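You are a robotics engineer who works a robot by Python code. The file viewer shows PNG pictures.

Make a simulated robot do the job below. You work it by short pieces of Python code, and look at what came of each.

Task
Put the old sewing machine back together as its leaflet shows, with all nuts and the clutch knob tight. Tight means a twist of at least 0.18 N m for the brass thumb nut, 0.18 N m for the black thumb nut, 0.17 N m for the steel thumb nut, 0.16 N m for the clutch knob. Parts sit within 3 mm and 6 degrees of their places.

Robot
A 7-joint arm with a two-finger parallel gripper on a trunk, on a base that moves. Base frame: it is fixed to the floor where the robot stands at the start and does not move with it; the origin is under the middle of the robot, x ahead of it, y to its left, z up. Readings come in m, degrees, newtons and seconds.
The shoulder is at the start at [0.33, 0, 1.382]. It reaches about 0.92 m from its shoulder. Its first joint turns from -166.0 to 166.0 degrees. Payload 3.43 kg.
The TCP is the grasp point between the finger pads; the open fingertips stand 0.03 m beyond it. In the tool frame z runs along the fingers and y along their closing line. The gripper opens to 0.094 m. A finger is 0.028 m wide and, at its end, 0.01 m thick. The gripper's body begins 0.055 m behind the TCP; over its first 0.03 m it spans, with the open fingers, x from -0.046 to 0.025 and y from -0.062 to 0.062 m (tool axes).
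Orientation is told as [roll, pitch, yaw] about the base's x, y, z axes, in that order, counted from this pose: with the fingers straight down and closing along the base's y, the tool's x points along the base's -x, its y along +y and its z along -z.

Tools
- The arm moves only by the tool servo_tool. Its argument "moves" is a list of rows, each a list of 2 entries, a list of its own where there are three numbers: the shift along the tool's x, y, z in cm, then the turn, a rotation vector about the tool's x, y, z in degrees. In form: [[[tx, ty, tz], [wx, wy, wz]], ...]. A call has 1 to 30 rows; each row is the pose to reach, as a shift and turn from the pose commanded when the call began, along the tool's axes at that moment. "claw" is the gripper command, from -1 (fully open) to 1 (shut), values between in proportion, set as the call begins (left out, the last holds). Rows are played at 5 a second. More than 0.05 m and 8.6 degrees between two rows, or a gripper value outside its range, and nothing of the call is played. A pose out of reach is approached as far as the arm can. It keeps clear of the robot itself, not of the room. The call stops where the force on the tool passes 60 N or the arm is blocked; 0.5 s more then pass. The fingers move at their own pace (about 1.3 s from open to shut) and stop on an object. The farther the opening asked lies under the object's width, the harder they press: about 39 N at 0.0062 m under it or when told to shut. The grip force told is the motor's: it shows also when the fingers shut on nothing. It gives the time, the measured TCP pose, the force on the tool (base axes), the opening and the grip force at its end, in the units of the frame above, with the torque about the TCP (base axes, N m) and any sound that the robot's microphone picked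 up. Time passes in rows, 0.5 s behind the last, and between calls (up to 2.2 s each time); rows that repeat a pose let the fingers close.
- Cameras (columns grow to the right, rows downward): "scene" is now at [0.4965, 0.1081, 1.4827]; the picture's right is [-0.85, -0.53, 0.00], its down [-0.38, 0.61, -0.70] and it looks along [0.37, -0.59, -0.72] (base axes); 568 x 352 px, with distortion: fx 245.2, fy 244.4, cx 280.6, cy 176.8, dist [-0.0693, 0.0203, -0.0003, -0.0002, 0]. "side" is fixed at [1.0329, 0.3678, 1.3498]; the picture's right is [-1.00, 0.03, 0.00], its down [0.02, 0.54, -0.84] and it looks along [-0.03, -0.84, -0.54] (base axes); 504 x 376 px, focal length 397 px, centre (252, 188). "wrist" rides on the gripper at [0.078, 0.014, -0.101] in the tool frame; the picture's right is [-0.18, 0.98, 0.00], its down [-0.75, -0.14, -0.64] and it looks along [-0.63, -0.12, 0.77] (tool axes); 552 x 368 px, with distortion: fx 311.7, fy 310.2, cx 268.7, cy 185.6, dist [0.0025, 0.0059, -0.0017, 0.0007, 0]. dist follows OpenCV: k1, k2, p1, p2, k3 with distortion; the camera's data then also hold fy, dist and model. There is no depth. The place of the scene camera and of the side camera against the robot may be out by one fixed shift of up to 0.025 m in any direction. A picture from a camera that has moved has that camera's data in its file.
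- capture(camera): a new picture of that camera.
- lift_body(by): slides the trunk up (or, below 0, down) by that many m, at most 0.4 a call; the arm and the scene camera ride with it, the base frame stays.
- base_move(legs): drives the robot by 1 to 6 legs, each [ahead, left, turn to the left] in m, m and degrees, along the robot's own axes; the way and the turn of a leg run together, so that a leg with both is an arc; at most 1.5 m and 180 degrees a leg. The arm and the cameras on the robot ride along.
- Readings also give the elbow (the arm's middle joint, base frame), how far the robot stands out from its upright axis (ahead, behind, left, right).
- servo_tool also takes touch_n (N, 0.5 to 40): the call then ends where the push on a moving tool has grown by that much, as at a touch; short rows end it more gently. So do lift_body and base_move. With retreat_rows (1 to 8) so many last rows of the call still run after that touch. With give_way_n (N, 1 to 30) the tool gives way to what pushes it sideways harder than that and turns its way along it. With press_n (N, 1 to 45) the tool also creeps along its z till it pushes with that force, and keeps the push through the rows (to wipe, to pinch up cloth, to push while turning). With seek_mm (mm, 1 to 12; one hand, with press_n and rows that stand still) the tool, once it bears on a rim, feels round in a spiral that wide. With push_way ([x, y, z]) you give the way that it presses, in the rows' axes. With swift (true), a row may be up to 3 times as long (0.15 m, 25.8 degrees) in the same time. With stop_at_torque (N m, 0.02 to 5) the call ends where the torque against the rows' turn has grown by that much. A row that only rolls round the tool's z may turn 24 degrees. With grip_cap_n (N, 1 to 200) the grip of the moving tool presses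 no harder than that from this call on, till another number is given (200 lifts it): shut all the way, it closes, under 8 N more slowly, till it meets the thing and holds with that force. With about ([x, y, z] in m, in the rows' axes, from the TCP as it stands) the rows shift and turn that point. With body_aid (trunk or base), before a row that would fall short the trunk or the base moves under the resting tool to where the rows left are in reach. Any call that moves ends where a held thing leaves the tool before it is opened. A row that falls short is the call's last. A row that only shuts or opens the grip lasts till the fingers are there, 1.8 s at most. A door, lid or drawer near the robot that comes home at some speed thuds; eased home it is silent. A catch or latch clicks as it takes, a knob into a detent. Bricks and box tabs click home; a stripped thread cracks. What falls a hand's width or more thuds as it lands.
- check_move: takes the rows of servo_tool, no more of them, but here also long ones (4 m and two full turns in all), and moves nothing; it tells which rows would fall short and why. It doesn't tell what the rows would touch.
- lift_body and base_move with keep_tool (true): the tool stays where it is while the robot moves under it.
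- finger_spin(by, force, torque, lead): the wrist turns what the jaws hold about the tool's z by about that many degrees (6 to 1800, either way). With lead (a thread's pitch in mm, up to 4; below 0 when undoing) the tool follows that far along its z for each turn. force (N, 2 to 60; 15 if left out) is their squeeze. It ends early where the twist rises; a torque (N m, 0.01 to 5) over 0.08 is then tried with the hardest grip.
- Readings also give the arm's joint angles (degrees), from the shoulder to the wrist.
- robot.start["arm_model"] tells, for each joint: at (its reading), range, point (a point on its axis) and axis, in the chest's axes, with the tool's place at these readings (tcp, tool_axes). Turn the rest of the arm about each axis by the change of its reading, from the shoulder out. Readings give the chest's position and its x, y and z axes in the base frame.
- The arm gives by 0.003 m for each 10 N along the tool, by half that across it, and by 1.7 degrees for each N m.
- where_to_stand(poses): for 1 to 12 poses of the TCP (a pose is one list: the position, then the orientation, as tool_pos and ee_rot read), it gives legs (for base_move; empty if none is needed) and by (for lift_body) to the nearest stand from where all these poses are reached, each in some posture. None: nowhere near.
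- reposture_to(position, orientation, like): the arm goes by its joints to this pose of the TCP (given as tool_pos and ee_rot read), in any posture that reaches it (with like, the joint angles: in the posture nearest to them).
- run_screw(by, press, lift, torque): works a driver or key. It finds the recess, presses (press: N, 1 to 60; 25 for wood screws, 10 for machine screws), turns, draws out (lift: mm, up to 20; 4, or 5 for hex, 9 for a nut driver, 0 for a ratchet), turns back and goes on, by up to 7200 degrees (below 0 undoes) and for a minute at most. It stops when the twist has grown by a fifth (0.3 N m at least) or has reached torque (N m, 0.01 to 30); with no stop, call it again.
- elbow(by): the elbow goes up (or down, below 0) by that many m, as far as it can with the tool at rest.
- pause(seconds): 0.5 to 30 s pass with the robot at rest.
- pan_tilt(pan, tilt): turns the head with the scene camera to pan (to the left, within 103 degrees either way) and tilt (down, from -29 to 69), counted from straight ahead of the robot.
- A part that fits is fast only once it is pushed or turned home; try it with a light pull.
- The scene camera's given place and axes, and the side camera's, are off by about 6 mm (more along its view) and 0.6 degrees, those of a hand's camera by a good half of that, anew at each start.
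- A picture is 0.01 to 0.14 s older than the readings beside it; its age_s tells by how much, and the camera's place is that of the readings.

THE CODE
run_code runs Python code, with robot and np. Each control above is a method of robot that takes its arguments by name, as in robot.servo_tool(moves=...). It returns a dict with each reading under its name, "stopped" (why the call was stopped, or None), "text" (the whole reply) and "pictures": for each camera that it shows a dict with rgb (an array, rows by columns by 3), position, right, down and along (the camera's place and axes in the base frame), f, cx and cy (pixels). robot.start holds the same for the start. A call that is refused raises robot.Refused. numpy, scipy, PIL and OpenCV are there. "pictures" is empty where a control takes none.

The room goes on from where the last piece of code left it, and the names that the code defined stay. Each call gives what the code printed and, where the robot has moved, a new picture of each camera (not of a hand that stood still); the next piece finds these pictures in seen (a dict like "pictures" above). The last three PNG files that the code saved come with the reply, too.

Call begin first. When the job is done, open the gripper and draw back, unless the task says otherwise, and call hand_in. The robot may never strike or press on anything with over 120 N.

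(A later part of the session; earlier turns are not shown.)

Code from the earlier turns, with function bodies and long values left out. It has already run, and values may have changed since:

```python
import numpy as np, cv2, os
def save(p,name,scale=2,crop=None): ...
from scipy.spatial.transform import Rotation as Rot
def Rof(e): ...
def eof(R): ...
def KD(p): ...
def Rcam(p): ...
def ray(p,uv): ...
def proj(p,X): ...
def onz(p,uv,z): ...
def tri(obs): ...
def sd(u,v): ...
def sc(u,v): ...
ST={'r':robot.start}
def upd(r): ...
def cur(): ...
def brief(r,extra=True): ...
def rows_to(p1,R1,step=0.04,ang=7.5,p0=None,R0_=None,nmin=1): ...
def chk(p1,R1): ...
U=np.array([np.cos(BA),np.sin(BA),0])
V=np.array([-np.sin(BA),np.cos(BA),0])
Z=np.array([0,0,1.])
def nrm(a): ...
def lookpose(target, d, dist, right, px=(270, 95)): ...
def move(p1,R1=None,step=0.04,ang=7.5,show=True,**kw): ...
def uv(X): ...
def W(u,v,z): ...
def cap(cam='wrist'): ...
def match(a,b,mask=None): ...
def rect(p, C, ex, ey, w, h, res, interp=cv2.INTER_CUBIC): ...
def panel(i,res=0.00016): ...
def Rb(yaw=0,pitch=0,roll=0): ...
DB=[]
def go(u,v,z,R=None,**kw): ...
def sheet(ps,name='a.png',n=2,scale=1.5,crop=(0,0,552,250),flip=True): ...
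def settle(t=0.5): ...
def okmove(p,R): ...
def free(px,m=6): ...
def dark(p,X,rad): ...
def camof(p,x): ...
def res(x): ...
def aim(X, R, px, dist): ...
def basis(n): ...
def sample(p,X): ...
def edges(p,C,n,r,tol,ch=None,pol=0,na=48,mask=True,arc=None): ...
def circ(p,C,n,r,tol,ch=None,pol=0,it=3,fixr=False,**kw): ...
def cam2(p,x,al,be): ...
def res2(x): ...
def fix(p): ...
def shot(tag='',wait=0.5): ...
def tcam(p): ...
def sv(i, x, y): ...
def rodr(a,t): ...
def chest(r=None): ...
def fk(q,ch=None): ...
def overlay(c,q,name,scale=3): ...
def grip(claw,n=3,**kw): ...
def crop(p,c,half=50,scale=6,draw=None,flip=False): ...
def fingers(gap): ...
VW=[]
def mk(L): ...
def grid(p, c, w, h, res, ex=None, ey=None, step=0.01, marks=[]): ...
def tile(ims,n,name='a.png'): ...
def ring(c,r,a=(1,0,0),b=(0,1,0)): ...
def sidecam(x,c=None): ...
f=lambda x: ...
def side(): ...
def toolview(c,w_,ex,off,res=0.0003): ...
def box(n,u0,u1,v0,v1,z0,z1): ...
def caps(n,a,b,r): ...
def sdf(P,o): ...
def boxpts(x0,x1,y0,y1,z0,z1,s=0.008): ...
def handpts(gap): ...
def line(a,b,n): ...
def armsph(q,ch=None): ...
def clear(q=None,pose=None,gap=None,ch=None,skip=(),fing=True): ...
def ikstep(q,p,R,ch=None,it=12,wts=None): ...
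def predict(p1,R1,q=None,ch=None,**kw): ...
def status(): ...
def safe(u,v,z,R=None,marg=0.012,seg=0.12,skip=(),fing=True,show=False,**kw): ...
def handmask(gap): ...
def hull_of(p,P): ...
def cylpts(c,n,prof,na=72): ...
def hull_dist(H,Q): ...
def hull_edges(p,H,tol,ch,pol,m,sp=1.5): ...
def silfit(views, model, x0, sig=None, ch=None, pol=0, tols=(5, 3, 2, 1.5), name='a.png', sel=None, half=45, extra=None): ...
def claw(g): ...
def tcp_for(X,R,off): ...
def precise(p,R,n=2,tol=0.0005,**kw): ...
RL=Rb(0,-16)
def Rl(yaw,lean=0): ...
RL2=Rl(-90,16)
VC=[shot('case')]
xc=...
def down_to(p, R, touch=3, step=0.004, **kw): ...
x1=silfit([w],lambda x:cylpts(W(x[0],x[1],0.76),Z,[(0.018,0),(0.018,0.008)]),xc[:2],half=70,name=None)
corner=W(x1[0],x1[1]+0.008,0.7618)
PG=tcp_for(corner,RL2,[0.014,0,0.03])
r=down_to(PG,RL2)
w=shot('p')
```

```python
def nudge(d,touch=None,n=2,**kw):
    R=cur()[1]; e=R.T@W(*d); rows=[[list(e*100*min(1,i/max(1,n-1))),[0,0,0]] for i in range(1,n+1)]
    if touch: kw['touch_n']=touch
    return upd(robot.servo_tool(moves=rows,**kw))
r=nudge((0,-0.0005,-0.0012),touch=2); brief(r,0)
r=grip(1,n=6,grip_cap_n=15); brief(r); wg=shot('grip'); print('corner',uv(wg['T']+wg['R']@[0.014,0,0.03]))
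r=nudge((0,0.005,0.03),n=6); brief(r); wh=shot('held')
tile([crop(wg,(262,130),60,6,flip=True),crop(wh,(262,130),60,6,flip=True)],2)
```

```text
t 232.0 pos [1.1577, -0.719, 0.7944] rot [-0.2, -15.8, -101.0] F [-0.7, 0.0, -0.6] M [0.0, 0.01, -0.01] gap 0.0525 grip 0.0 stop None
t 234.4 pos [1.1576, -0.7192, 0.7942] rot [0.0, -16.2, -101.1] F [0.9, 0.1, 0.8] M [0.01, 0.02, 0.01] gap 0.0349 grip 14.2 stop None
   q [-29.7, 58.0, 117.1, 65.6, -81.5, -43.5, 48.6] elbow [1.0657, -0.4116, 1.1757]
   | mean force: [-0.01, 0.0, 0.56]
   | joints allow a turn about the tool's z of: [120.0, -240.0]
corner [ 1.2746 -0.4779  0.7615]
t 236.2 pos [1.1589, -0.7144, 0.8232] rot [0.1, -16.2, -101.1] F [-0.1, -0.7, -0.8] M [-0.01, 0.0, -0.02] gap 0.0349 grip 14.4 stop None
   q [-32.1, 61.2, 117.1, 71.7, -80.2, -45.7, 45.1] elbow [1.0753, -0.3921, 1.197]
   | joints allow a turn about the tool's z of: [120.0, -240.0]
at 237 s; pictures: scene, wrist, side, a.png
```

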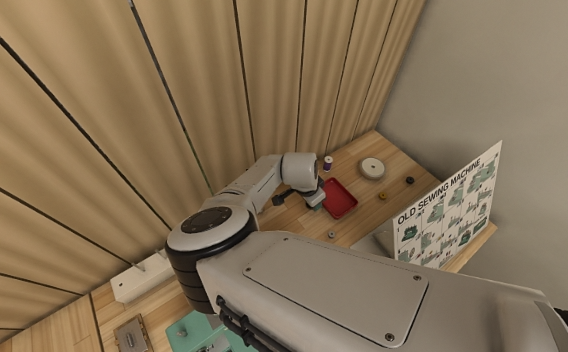

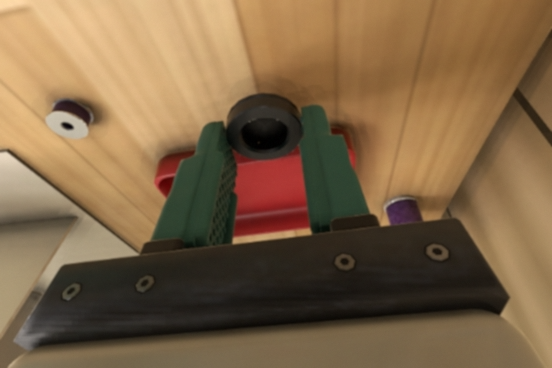

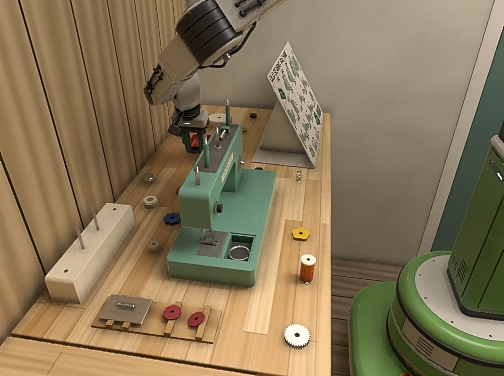

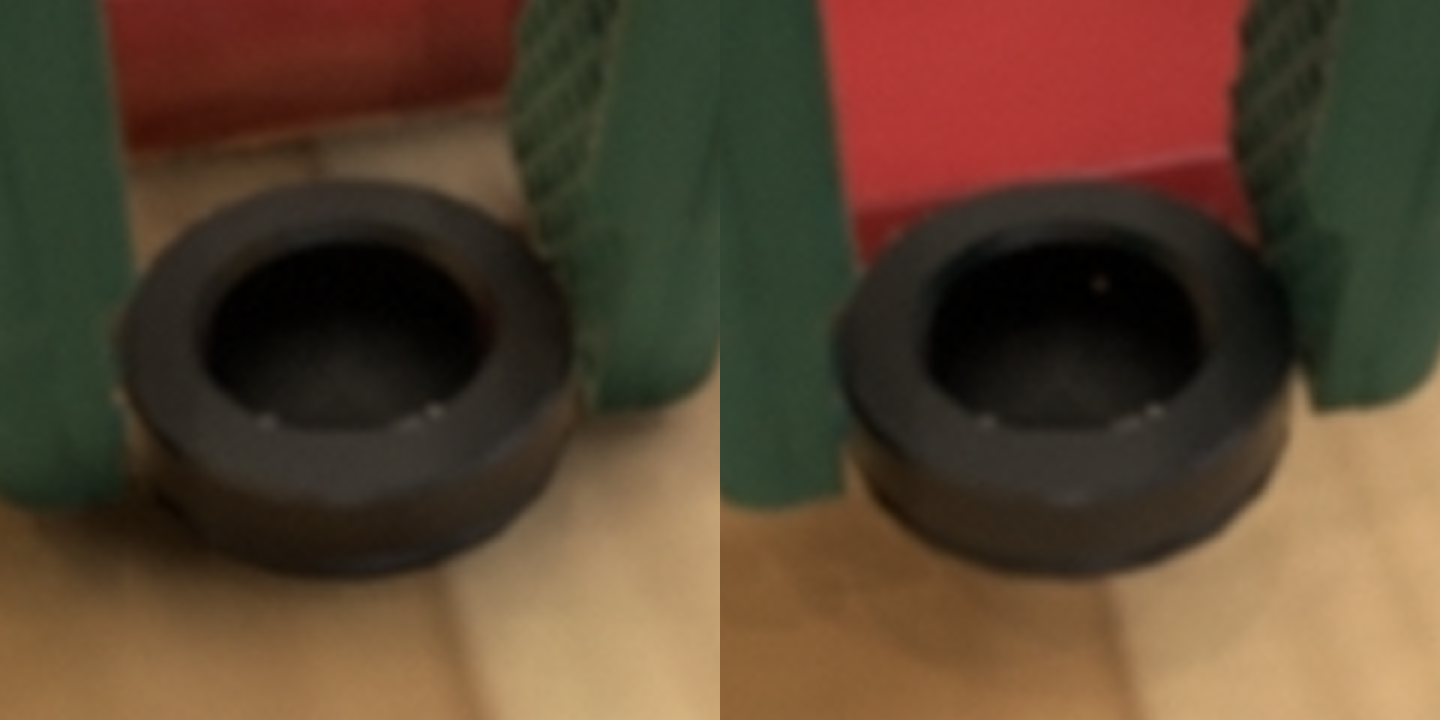

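```python
def heldfit(w,wg,prof,x0,zb=0.76,fit_prof=None,**kw):
    # the held part's bottom centre and axis in the tool frame, with the bottom plane as at the grasp
    n=wg['R'].T@Z; a=wg['R'].T@U; b=wg['R'].T@V; c0=wg['R'].T@(W(x0[0],x0[1],zb)-wg['T'])
    ws=[tcam(k) for k in (w if isinstance(w,list) else [w])]
    if fit_prof is None: x=silfit(ws,lambda x:cylpts(c0+a*x[0]+b*x[1],n,prof),[0,0],**kw)
    else: x=silfit(ws,lambda x:cylpts(c0+a*x[0]+b*x[1],n,prof(x[2:])),np.r_[0,0,fit_prof],**kw)
    return c0+a*x[0]+b*x[1],n,x[2:]
HC,HN,pr=heldfit(wh,wg,lambda y:[(y[0]-0.0012,0),(y[0],0.0012),(y[0],y[1]-0.0005),(y[0]-0.0005,y[1])],x1,fit_prof=[0.0178,0.0095],half=50); print(HC,HN,pr)
safe(1.27,-0.46,1.09,RL2); safe(1.15,-0.25,1.12,Rl(-45,16)); safe(1.0,-0.1,1.10,RL,show=True)
RING=W(1.0555,-0.0525,0.789)
safe(*uv(tcp_for(RING+Z*0.12-U*0.02,RL,HC)),RL,show=True); v1=shot('well')
safe(*uv(tcp_for(RING+Z*0.06-U*0.008,RL,HC)),RL,show=True,marg=0.008); v2=shot('well')
```

```text
fit [0.001  0.0012 0.0176 0.0103] med px 0.12 [98]
[0.0081 0.0002 0.0333] [-0.2775 -0.     -0.9607] [0.0176 0.0103]
uv [ 1.001  -0.1004  1.0991] rot [  0.2 -16.   -0.1] q [-131.4, 85.1, 105.6, 139.2, -72.0, -67.8, -9.8] elb [ 0.626  -0.0221  1.3439] gap 0.0349 F [0.3, 0.5, -0.2] clr [(0.1197, 'fing', 'postL'), (0.1823, 'body', 'postL'), (0.2231, 'neck', 'postL')]
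uv [ 1.0348 -0.0553  0.9393] rot [  0.1 -16.1   0.3] q [-125.8, 71.1, 120.2, 116.1, -58.3, -57.5, -0.4] elb [ 0.6677 -0.0207  1.2501] gap 0.0349 F [-1.2, -0.4, -0.7] clr [(0.0315, 'fing', 'knob'), (0.0697, 'body', 'arm'), (0.1107, 'neck', 'postL')]
uv [ 1.0464 -0.052   0.8861] rot [  0.  -15.9  -0.2] q [-123.1, 66.0, 123.1, 107.6, -55.5, -53.4, 2.3] elb [ 0.6888 -0.0273  1.2198] gap 0.0349 F [-0.4, -0.7, -0.4] clr [(0.0289, 'body', 'arm'), (0.0301, 'fing', 'knob'), (0.067, 'neck', 'arm')]
at 250 s; pictures: scene, wrist, side, a.png
```

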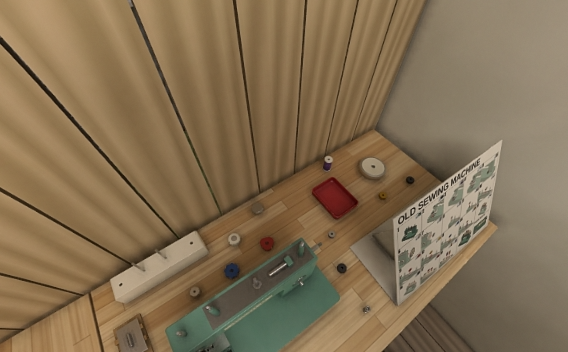

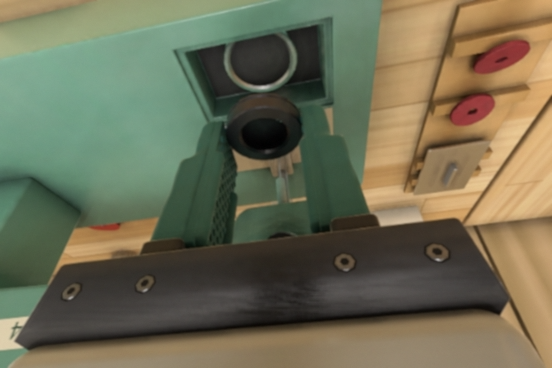

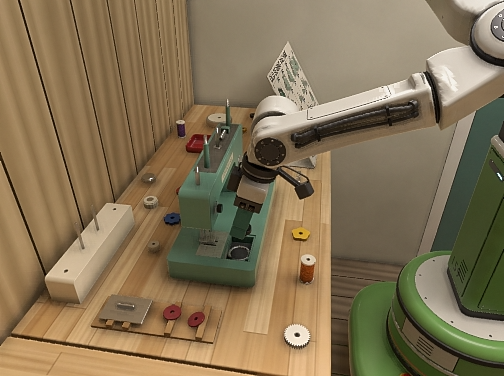

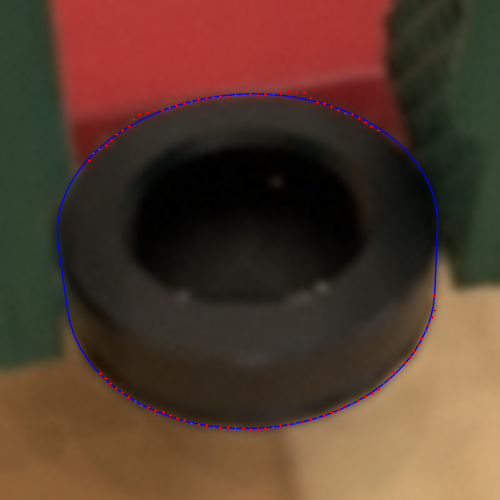

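```python
c=(1.0555,-0.0528,0.81)
rectm=lambda c,a,b:np.array([[c[0]+sa*a,c[1]+sb*b,c[2]] for sa,sb in((-1,-1),(-1,1),(1,1),(1,-1),(-1,-1))])
ims=[grid(p,c,0.1,0.07,0.0002,marks=[rectm(c,0.027,0.041)]) for p in (VW[5],VW[6],v1,v2)]
c2=(1.0555,-0.0528,0.7925)
ims+=[grid(p,c2,0.1,0.07,0.0002,marks=[ring(c2,0.022),ring(c2,0.0183)]) for p in (VW[5],VW[6],v1,v2)]
tile([ims[i] for i in (0,4,1,5,2,6,3,7)],2)
```

```text
at 250 s; pictures: a.png
```

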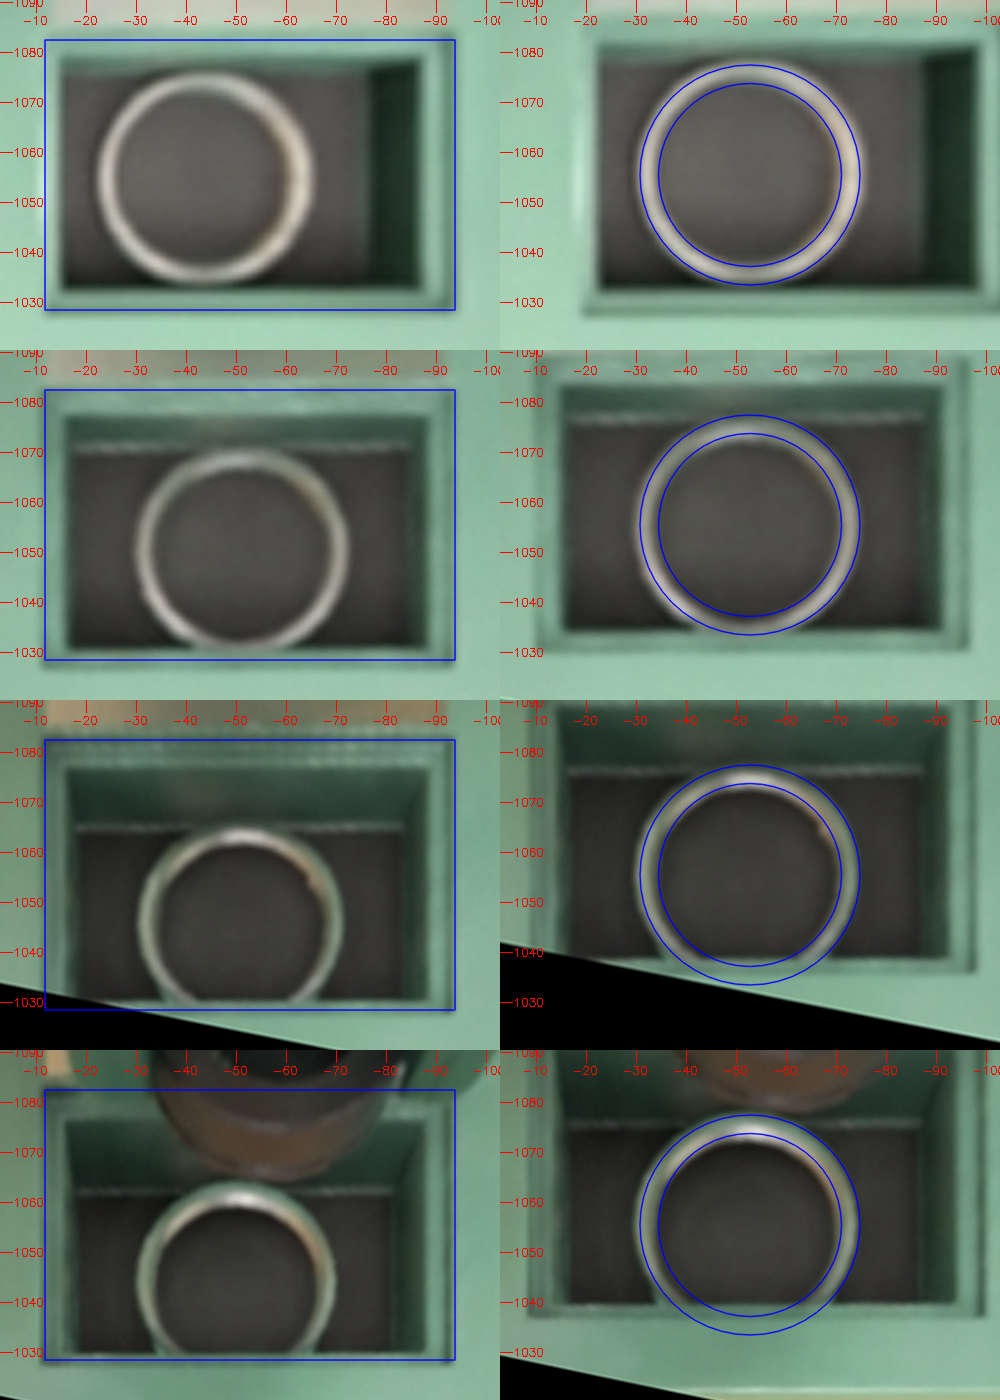

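```python
RING=W(1.0552,-0.0523,0.789)
def held(w,c=None): return uv(w['T']+w['R']@(HC if c is None else c))
def rel(X,R,touch=2.5,step=0.004,c=None,**kw): return down_to(tcp_for(X,R,HC if c is None else c),R,touch=touch,step=step,**kw)
r=rel(RING+Z*0.025,RL,step=0.005); brief(r,0); w=shot('p'); print(held(w))
r=rel(RING+Z*0.009,RL); brief(r,0); w=shot('p'); print(held(w),clear(pose=(w['T'],w['R']),skip=('bed',))[:2])
tile([grid(w,(1.0552,-0.0523,0.81),0.1,0.07,0.0002,marks=[rectm((1.0552,-0.0523,0.81),0.027,0.041)]),grid(w,(1.0552,-0.0523,0.7925),0.1,0.07,0.0002,marks=[ring((1.0552,-0.0523,0.7925),0.022)])],2)
```

```text
t 251.9 pos [1.0226, -0.2558, 0.8468] rot [-0.4, -16.4, -11.3] F [0.2, 0.4, -0.6] M [-0.01, 0.0, -0.02] gap 0.0349 grip 13.8 stop None
[ 1.0548 -0.0532  0.8131]
t 253.9 pos [1.025, -0.2536, 0.8324] rot [0.0, -15.8, -10.7] F [0.2, 0.7, -0.5] M [0.01, -0.01, -0.03] gap 0.0349 grip 14.2 stop None
[ 1.056  -0.0523  0.7986] [(0.0019, 'body', 'knob'), (0.0361, 'fing', 'knob')]
at 254 s; pictures: scene, wrist, side, a.png
```

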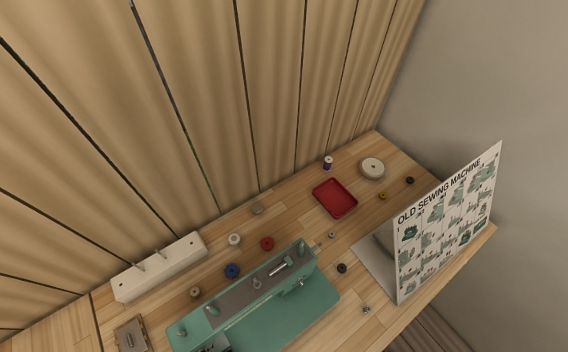

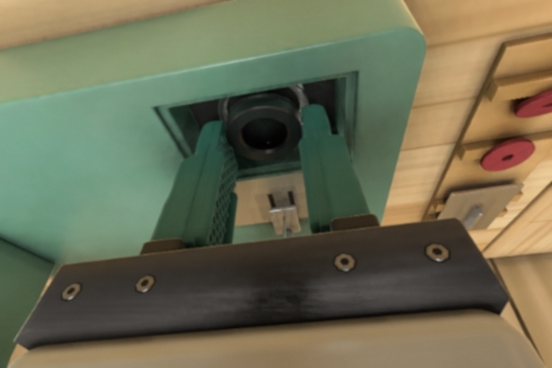

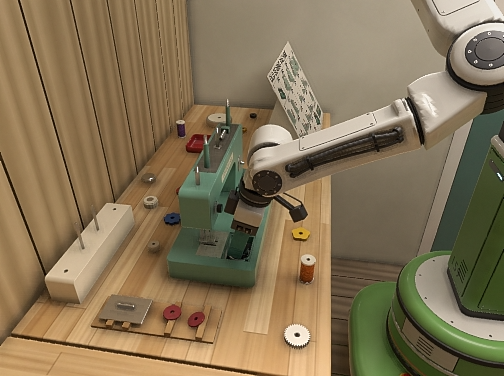

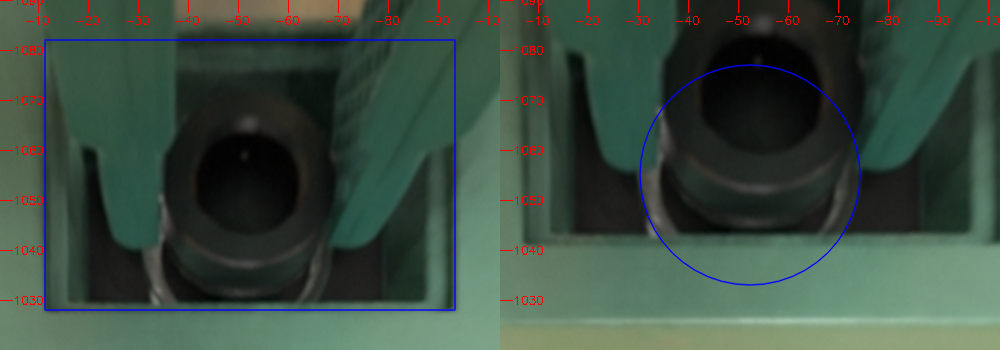

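```python
r=rel(W(1.0556,-0.0523,0.786),RL,touch=2,step=0.001); brief(r,0); w=shot('p'); print(held(w),ST['r']['mean force'])
tile([crop(w,(262,130),60,6,flip=True),crop(wh,(262,130),60,6,flip=True)],2)
```

```text
t 256.9 pos [1.0248, -0.2526, 0.8256] rot [-0.1, -15.8, -11.3] F [-0.6, -0.5, 1.3] M [0.02, 0.0, 0.05] gap 0.0349 grip 14.2 stop stopped in row 10: the force on the tool changed by as much as was asked; the commanded pose now lies on the row's line, as far along as the tool got
[ 1.0566 -0.0526  0.7914] [-0.12, -0.34, 1.04]
at 257 s; pictures: scene, wrist, side, a.png
```

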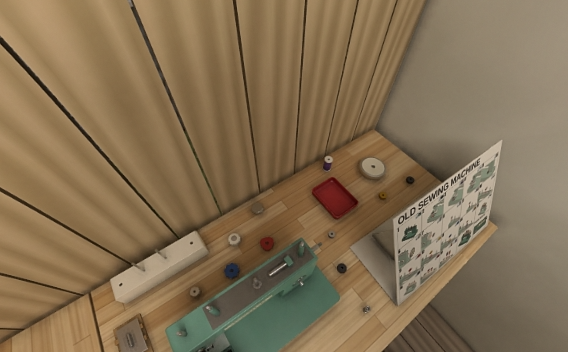

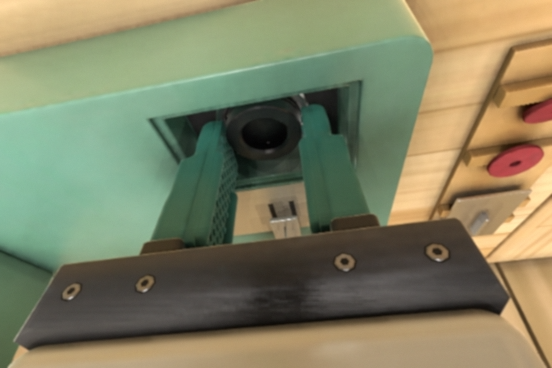

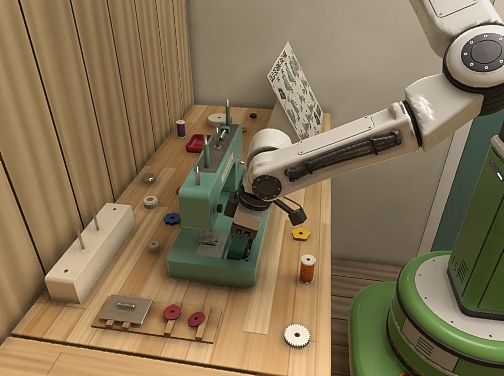

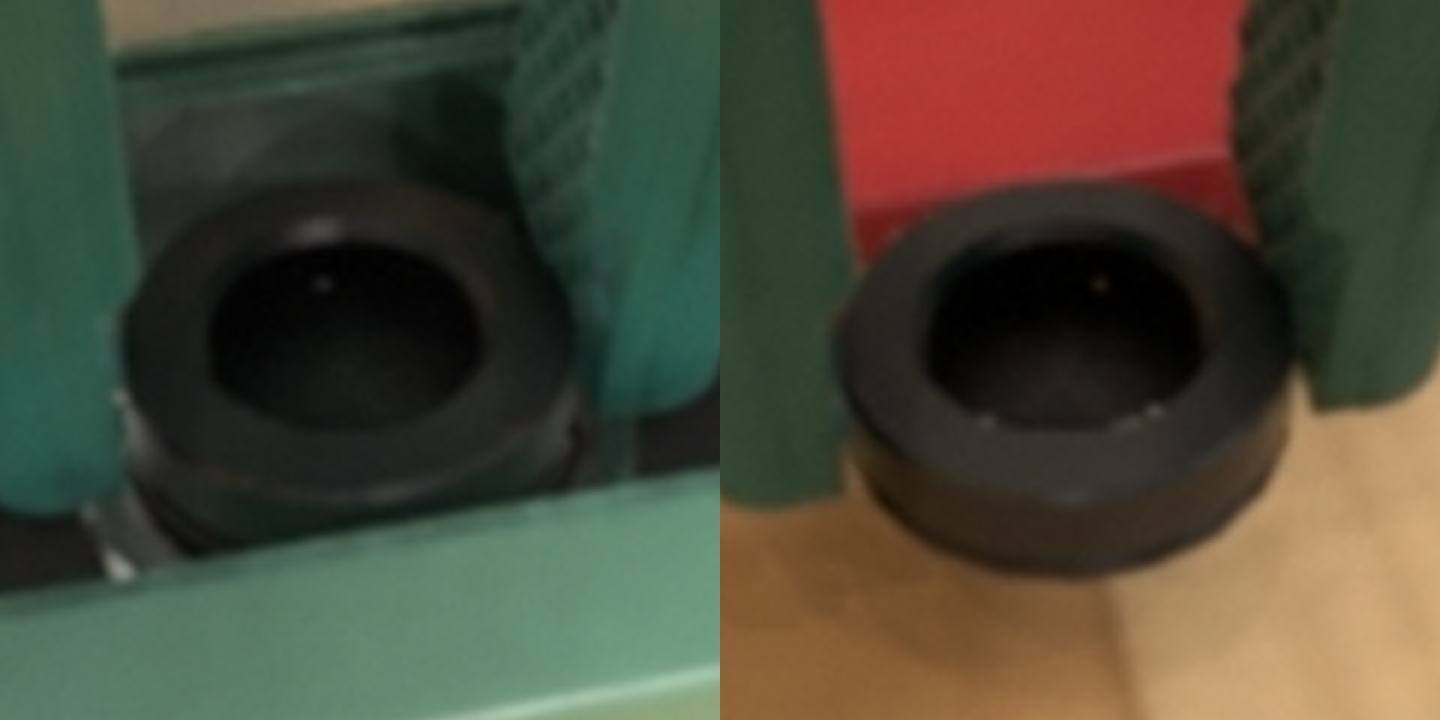

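```python
r=nudge((-0.0008,0,0.0002)); w=shot('p'); print(held(w))
r=grip(claw(0.043),n=5); brief(r); w=shot('rel')
r=nudge((0,0,0.025),n=6); r=nudge((-0.015,0,0.04),n=4); w2=shot('rel')
safe(1.03,-0.053,0.99,Rl(0,0),marg=0.005); w3=shot('well')
c2=(1.0552,-0.0523,0.7993)
tile([grid(p,c2,0.08,0.07,0.00015,marks=[ring(c2,0.0176)]) for p in (w,w2,w3)],3)
```

```text
[ 1.0564 -0.0516  0.7916]
t 259.9 pos [1.0258, -0.2538, 0.8242] rot [-0.1, -15.8, -11.3] F [-0.3, 0.7, -0.1] M [0.01, -0.06, 0.0] gap 0.043 grip 0.1 stop None
   q [-120.8, 60.4, 125.8, 97.9, -53.2, -48.4, 5.2] elbow [0.6899, -0.1691, 1.1841]
   | mean force: [-0.17, -0.24, 0.07]
   | joints allow a turn about the tool's z of: [210.0, -220.0]
at 266 s; pictures: scene, wrist, side, a.png
```

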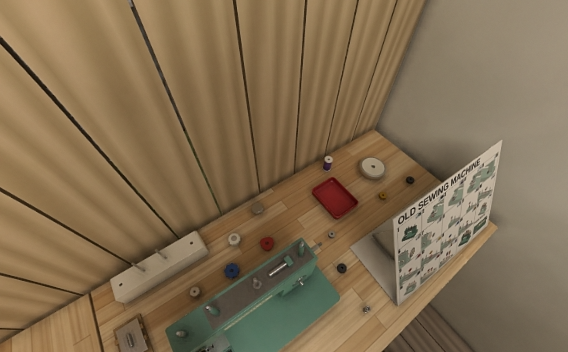

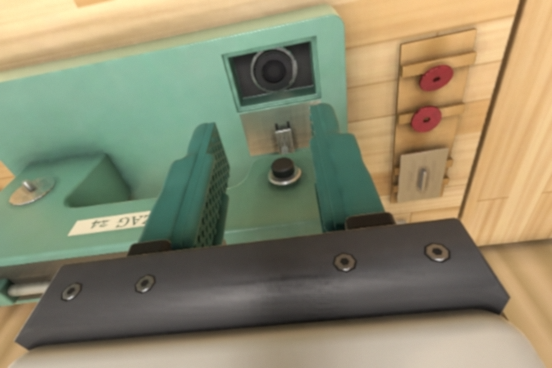

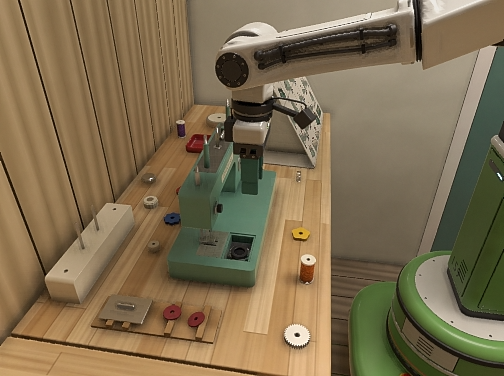

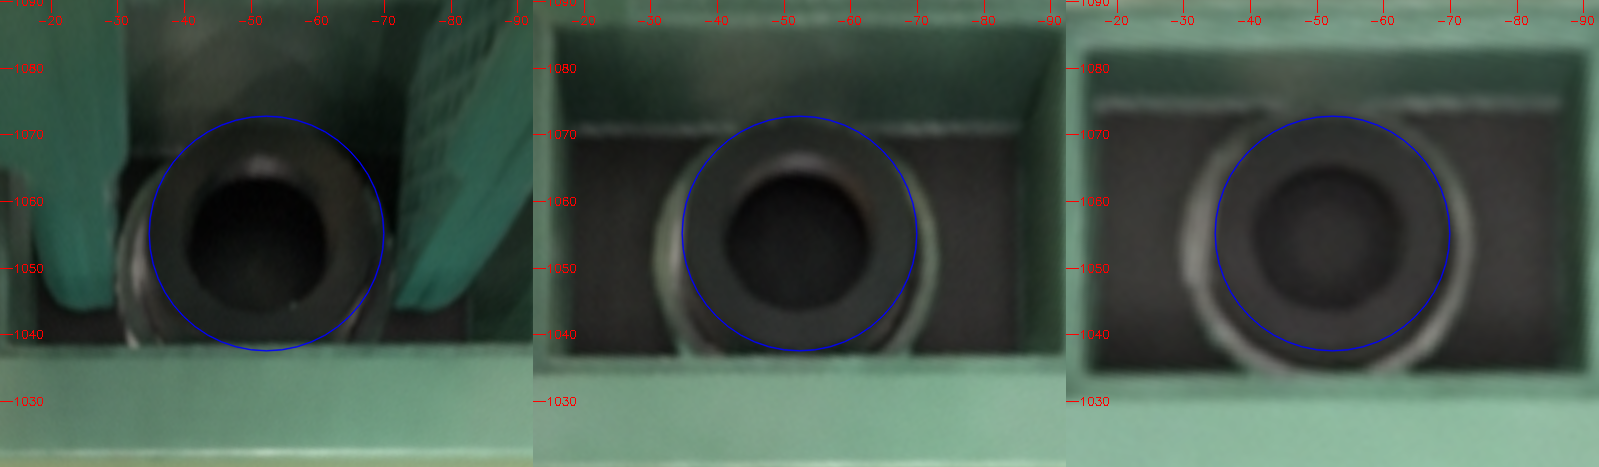

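```python
def simpath(wps,q=None,ch=None,**kw):
    q=np.array(ST['r']['joint angles']) if q is None else q; worst=(9,); em=0
    for p,R in wps:
        q,e,w=predict(p,R,q,ch,**kw); worst=min(worst,w); em=max(em,e)
    return np.round(q),round(em,4),worst
def leanpose(c,R,h,a=0.008):
    # fingers' lowest corner h over the bench and a in front of the part's centre c
    d=nrm(R[:,0]*[1,1,0]); return tcp_for(W(c[0],c[1],0.76+h)+d*a,R,[0.014,0,0.03])
for y in (90,45,-135,-180,135):
    R=Rl(y,16); p=leanpose((1.1657,-0.4744),R,0.005)
    print(y,simpath([(W(1.1,-0.15,1.1),Rl(0)),(W(1.2,-0.45,1.1),Rl(y/2)),(p*[1,1,0]+Z*1.1,R),(p,R)],skip=('bench',),gap=0.035))
```

```text
90 (array([ -25.,   48.,  109.,   82.,  -44.,  -86., -162.]), np.float64(0.0203), (0.0022, 'fore1', 'postR'))
45 (array([ -29.,   50.,  115.,   91.,  -33.,  -81., -127.]), np.float64(0.0), (-0.0168, 'cam', 'leaflet'))
-135 (array([-40.,  52., 116.,  80., -70., -61.,  85.]), np.float64(0.0), (0.0149, 'fing', 'tray'))
-180 (array([-28.,  55., 116.,  74., -74., -68., 125.]), np.float64(0.0), (0.0141, 'fing', 'tray'))
135 (array([ -33.,   20.,   72.,   81.,  -17., -104., -172.]), np.float64(0.2336), (-0.0146, 'fore1', 'postR'))
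at 266 s; pictures: none, as the robot has not moved
```

```python
RB=Rl(-160,16)
safe(1.05,-0.1,1.10,Rl(0)); safe(1.2,-0.42,1.10,Rl(-80),claw=claw(0.04)); safe(1.2,-0.45,1.05,RB)
VC=[]
safe(1.19,-0.46,0.87,RB,show=True); VC.append(shot('bobbin'))
safe(1.172,-0.472,0.825,RB,show=True); VC.append(shot('bobbin'))
xb=silfit(VC,lambda x:cylpts(W(x[0],x[1],0.76),Z,[(x[2],0),(x[2],x[3])]),[1.1657,-0.4744,0.01,0.0117],tols=(6,4,2,1.5),half=40)
```

```text
uv [ 1.19   -0.4581  0.8705] rot [   0.   -16.1 -159.9] q [-36.3, 61.1, 113.5, 85.0, -77.5, -70.4, 105.3] elb [ 1.119  -0.1594  1.1955] gap 0.0399 F [1.1, -1.0, 0.3] clr [(0.0437, 'body', 'shaftW'), (0.0569, 'fing', 'shaftW'), (0.0769, 'fore2', 'wall')]
uv [ 1.1707 -0.4713  0.8253] rot [  -0.1  -16.1 -159.9] q [-34.5, 56.2, 115.0, 80.3, -74.3, -67.3, 105.8] elb [ 1.1097 -0.1814  1.1682] gap 0.0399 F [1.6, -0.7, -1.0] clr [(0.0181, 'fing', 'tray'), (0.0414, 'body', 'shaftW'), (0.048, 'fore2', 'postR')]
fit [ 1.1648 -0.4746  0.0095  0.0111] med px 0.52 [68, 84]
at 279 s; pictures: scene, wrist, side, a.png
```

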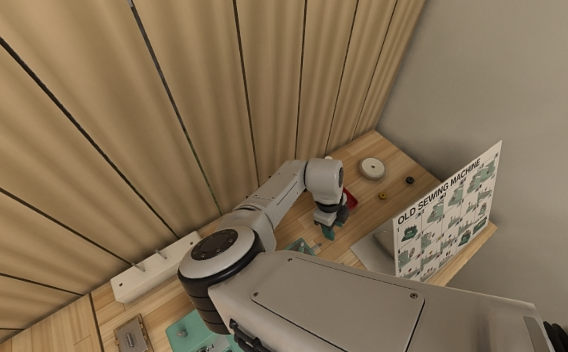

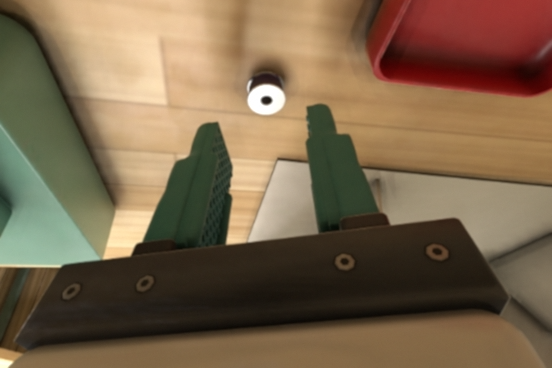

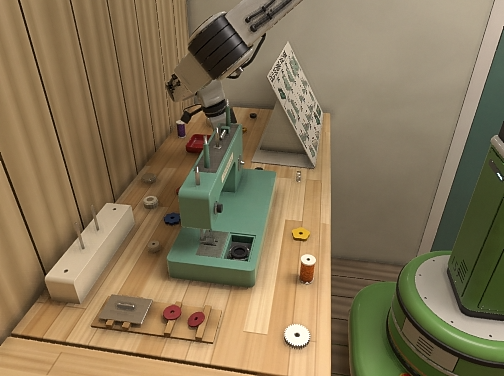

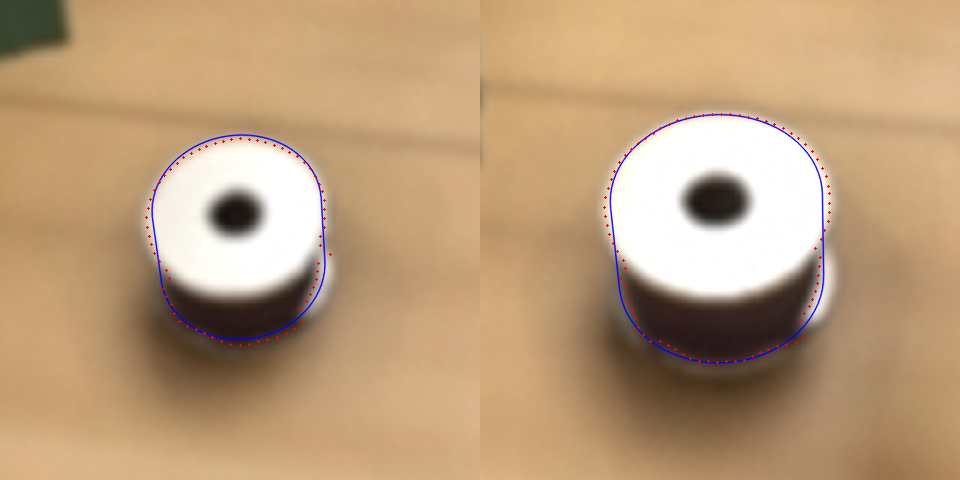

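```python
def holec(p,c,r,tol=0.002,ch=(1,1,1),pol=1,n=Z):
    o=circ(p,W(*c),n,r,tol,ch=ch,pol=pol,mask=False); print('  hole',uv(o[0]),round(o[1],4),round(o[2],2),o[3]); return uv(o[0])
for p in VC: cb=holec(p,(1.1648,-0.4746,0.7715),0.003)
PG=leanpose(cb,RB,0.0045)
r=down_to(PG+Z*0.012,RB,step=0.006); w=shot('p'); cb=holec(w,cb,0.003); PG=leanpose(cb,RB,0.0045)
r=down_to(PG,RB); w=shot('p'); print('corner',uv(w['T']+w['R']@[0.014,0,0.03])); cb=holec(w,cb,0.003)
r=grip(1,n=6,grip_cap_n=12); brief(r,0); wg=shot('grip'); print('corner',uv(wg['T']+wg['R']@[0.014,0,0.03])); cg=holec(wg,cb,0.003)
r=nudge((0.005,0,0.03),n=6); wh=shot('held')
tile([crop(wg,(262,130),40,8,flip=True),crop(wh,(262,130),40,8,flip=True)],2)
```

```text
hole [ 1.1664 -0.4743  0.7715] 0.0028 0.04 48
  hole [ 1.1658 -0.4743  0.7715] 0.0029 0.04 48
  hole [ 1.1659 -0.4753  0.7715] 0.0029 0.05 48
corner [ 1.1738 -0.4733  0.7636]
  hole [ 1.1656 -0.4752  0.7715] 0.003 0.05 48
t 285.3 pos [1.0562, -0.6909, 0.7966] rot [0.3, -16.0, -171.2] F [0.3, 0.3, -0.2] M [0.01, 0.02, 0.03] gap 0.0195 grip 10.7 stop None
corner [ 1.1738 -0.4732  0.7639]
  hole [ 1.1659 -0.4762  0.7715] 0.0029 0.03 48
at 288 s; pictures: scene, wrist, side, a.png
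```

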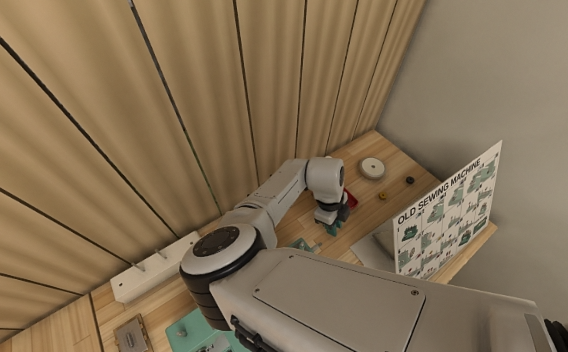

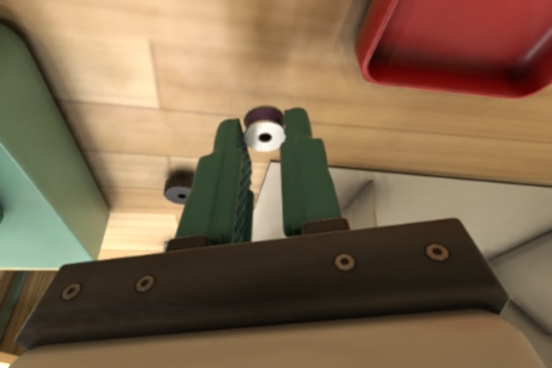

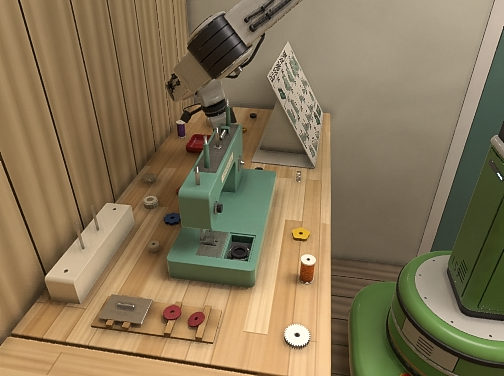

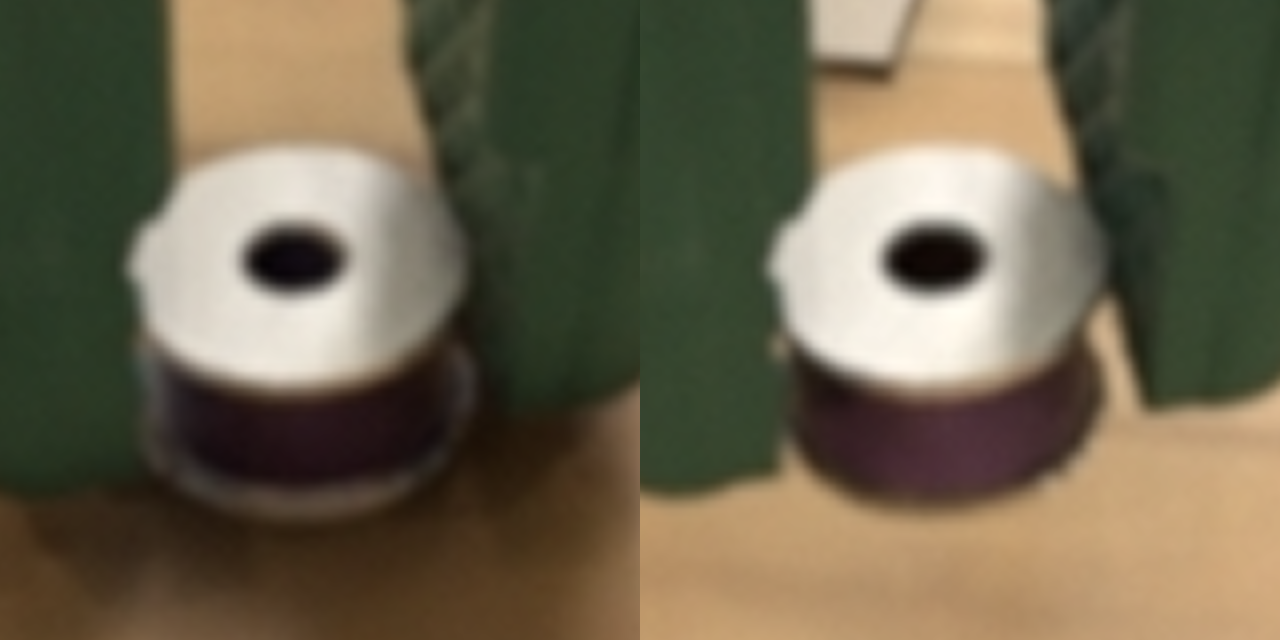

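```python
HC=wg['R'].T@(W(cg[0],cg[1],0.76)-wg['T']); HN=wg['R'].T@Z; print(HC,HN)
im=crop(tcam(wg),(262,130),40,8,[(cylpts(HC,HN,[(0.0102,0)]),(255,0,0)),(cylpts(HC,HN,[(0.0102,0.0115)]),(255,0,0))],flip=True)
safe(1.2,-0.45,1.09,RB); safe(1.17,-0.33,1.12,Rl(-80,16)); safe(1.02,-0.1,1.10,RL)
CASE=W(1.055,-0.052,0.799)
safe(*uv(tcp_for(CASE+Z*0.11-U*0.02,RL,HC)),RL); v1=shot('well')
safe(*uv(tcp_for(CASE+Z*0.05-U*0.004,RL,HC)),RL,show=True,marg=0.008); v2=shot('well')
r=rel(CASE+Z*0.025,RL); v3=shot('well'); print(held(v3))
c2=(1.055,-0.052,0.7985)
tile([im[20:620,20:620]]+[grid(p,c2,0.06,0.06,0.0001,marks=[ring(c2,0.0176),ring(c2,0.0107)]) for p in (v1,v2,v3)],2)
```

```text
[0.007  0.0001 0.0361] [-0.2766  0.0068 -0.961 ]
uv [ 1.0455 -0.0539  0.8826] rot [  0.2 -15.9  -0.2] q [-126.1, 62.6, 121.6, 107.6, -53.8, -56.4, 5.2] elb [ 0.6804 -0.0456  1.2016] gap 0.0195 F [0.5, 0.3, -0.1] clr [(0.0289, 'fing', 'knob'), (0.0297, 'body', 'arm'), (0.0669, 'neck', 'arm')]
[ 1.0573 -0.0521  0.8256]
at 304 s; pictures: scene, wrist, side, a.png
```

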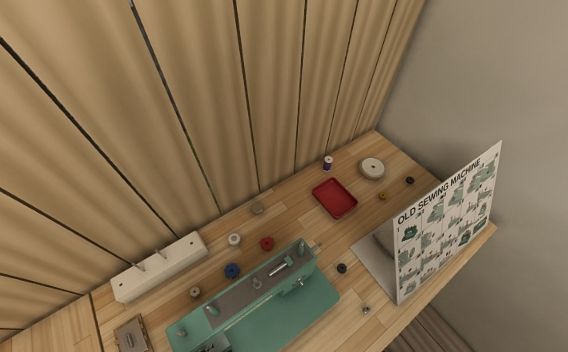

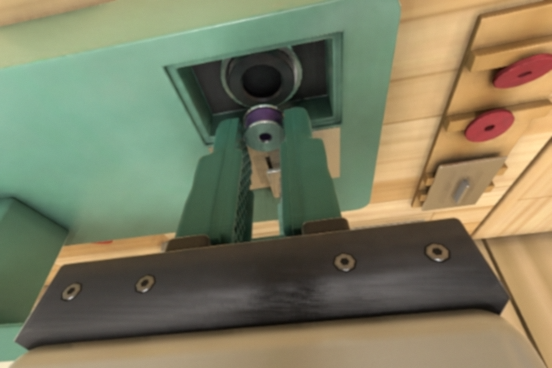

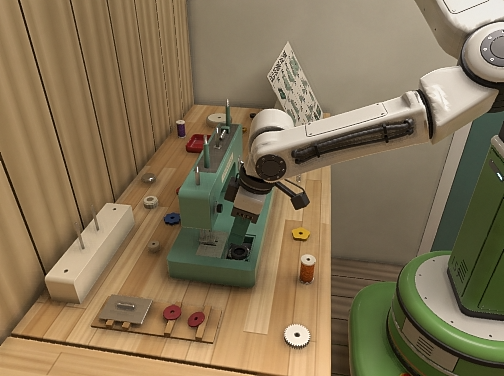

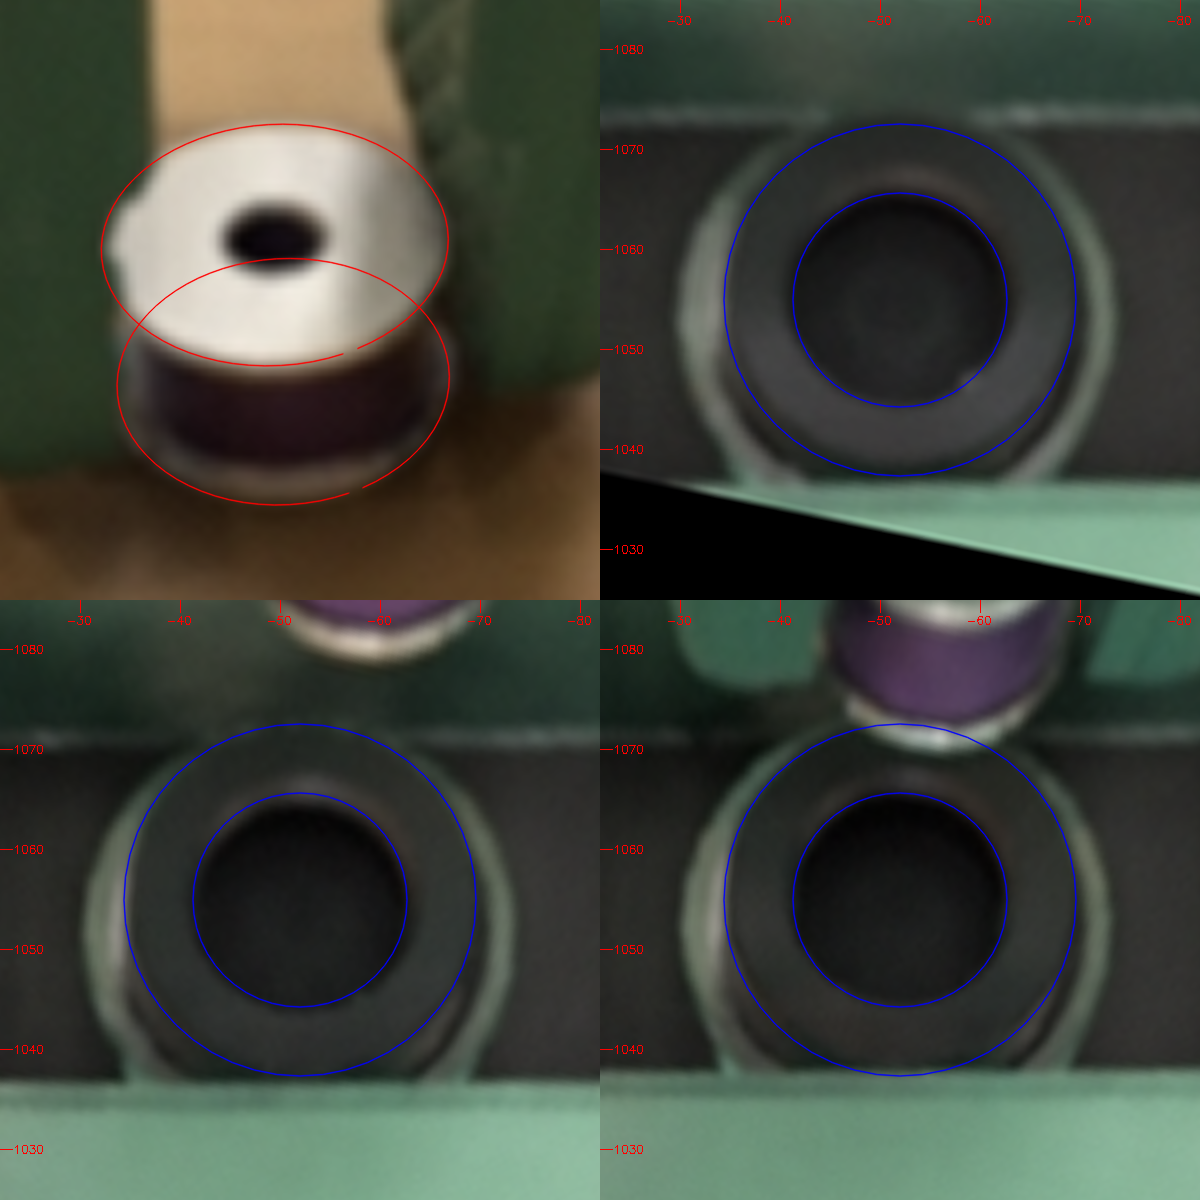

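```python
CASE=W(1.055,-0.0517,0.7985)
r=rel(CASE+Z*0.011,RL); w=shot('p'); print(held(w))
r=rel(CASE+Z*0.004,RL,step=0.002); w=shot('p'); print(held(w),r['stopped'])
r=rel(CASE-Z*0.008,RL,touch=2,step=0.001); brief(r,0); w2=shot('p'); print(held(w2),ST['r']['mean force'])
tile([crop(w,(262,120),50,7,flip=True),crop(w2,(262,120),50,7,flip=True)],2)
```

```text
[ 1.0543 -0.053   0.8092]
[ 1.0538 -0.0511  0.8027] None
t 309.4 pos [1.0232, -0.2523, 0.8324] rot [0.1, -16.2, -10.7] F [0.2, -0.4, 1.0] M [0.0, 0.02, -0.03] gap 0.0195 grip 10.1 stop stopped in row 8: the force on the tool changed by as much as was asked; the commanded pose now lies on the row's line, as far along as the tool got
[ 1.0562 -0.0503  0.7963] [-0.23, -0.99, 1.04]
at 310 s; pictures: scene, wrist, side, a.png
```

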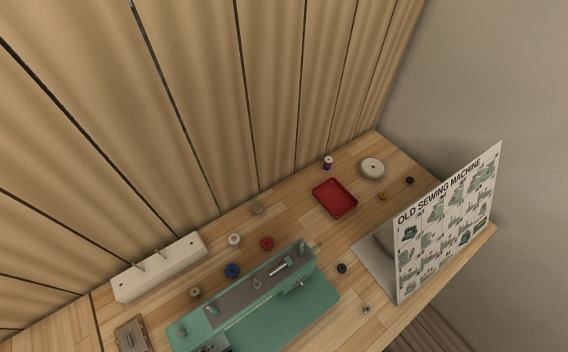

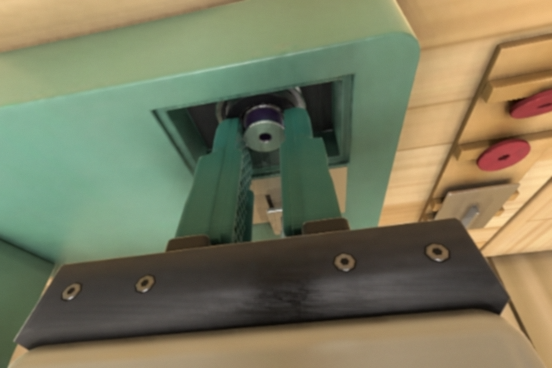

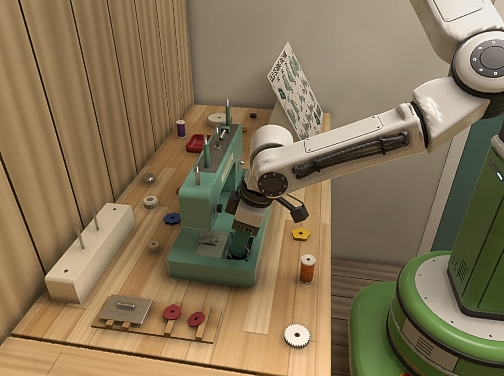

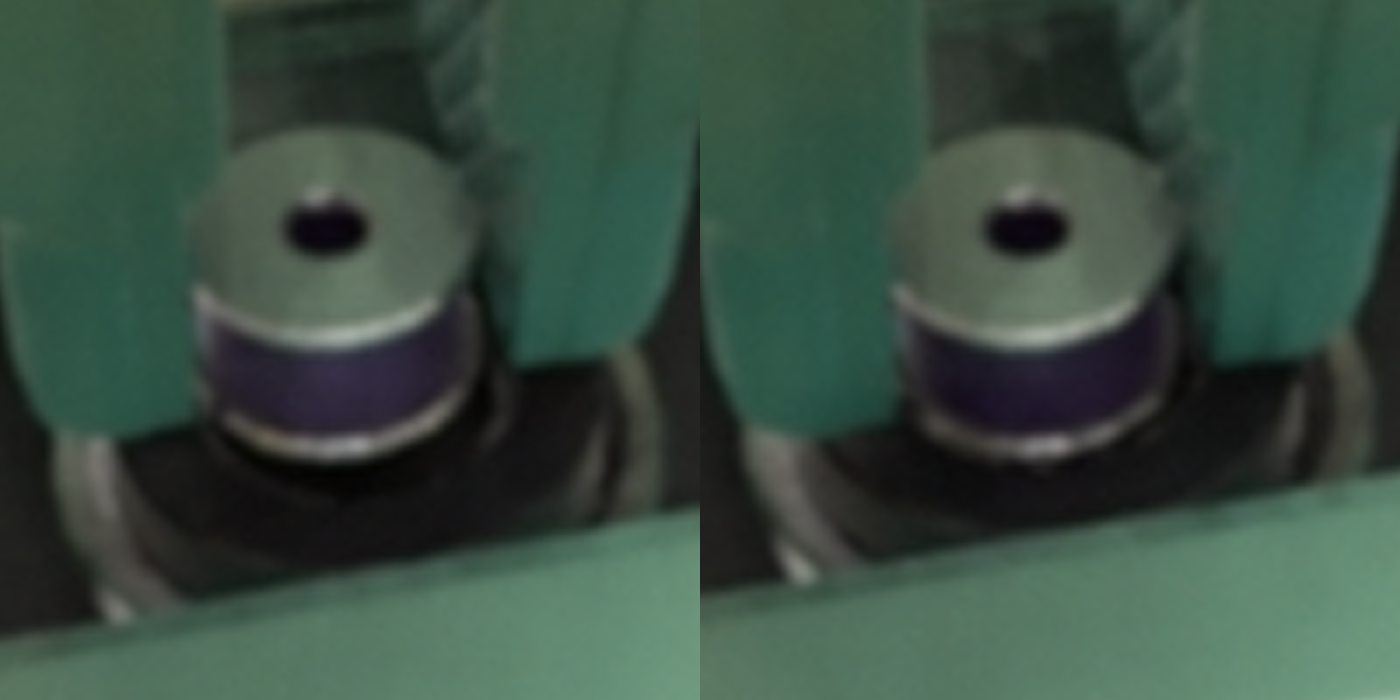

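```python
r=nudge((-0.0012,-0.0012,0.0003)); w=shot('p'); print(held(w),ST['r']['mean force'])
r=nudge((0,0,-0.005),touch=3,n=7); brief(r,0); w2=shot('p'); print(held(w2),ST['r']['mean force'])
tile([crop(w,(262,120),50,7,flip=True),crop(w2,(262,120),50,7,flip=True)],2)
```

```text
[ 1.0543 -0.0523  0.7967] [1.68, -0.69, 1.44]
t 312.2 pos [1.021, -0.2532, 0.8323] rot [0.1, -16.3, -10.7] F [0.5, -0.1, 2.0] M [-0.03, -0.03, 0.02] gap 0.0195 grip 9.9 stop stopped in row 4: the force on the tool changed by as much as was asked; the commanded pose now lies on the row's line, as far along as the tool got
[ 1.0545 -0.0526  0.7963] [1.45, 0.21, 1.37]
at 313 s; pictures: scene, wrist, side, a.png
```

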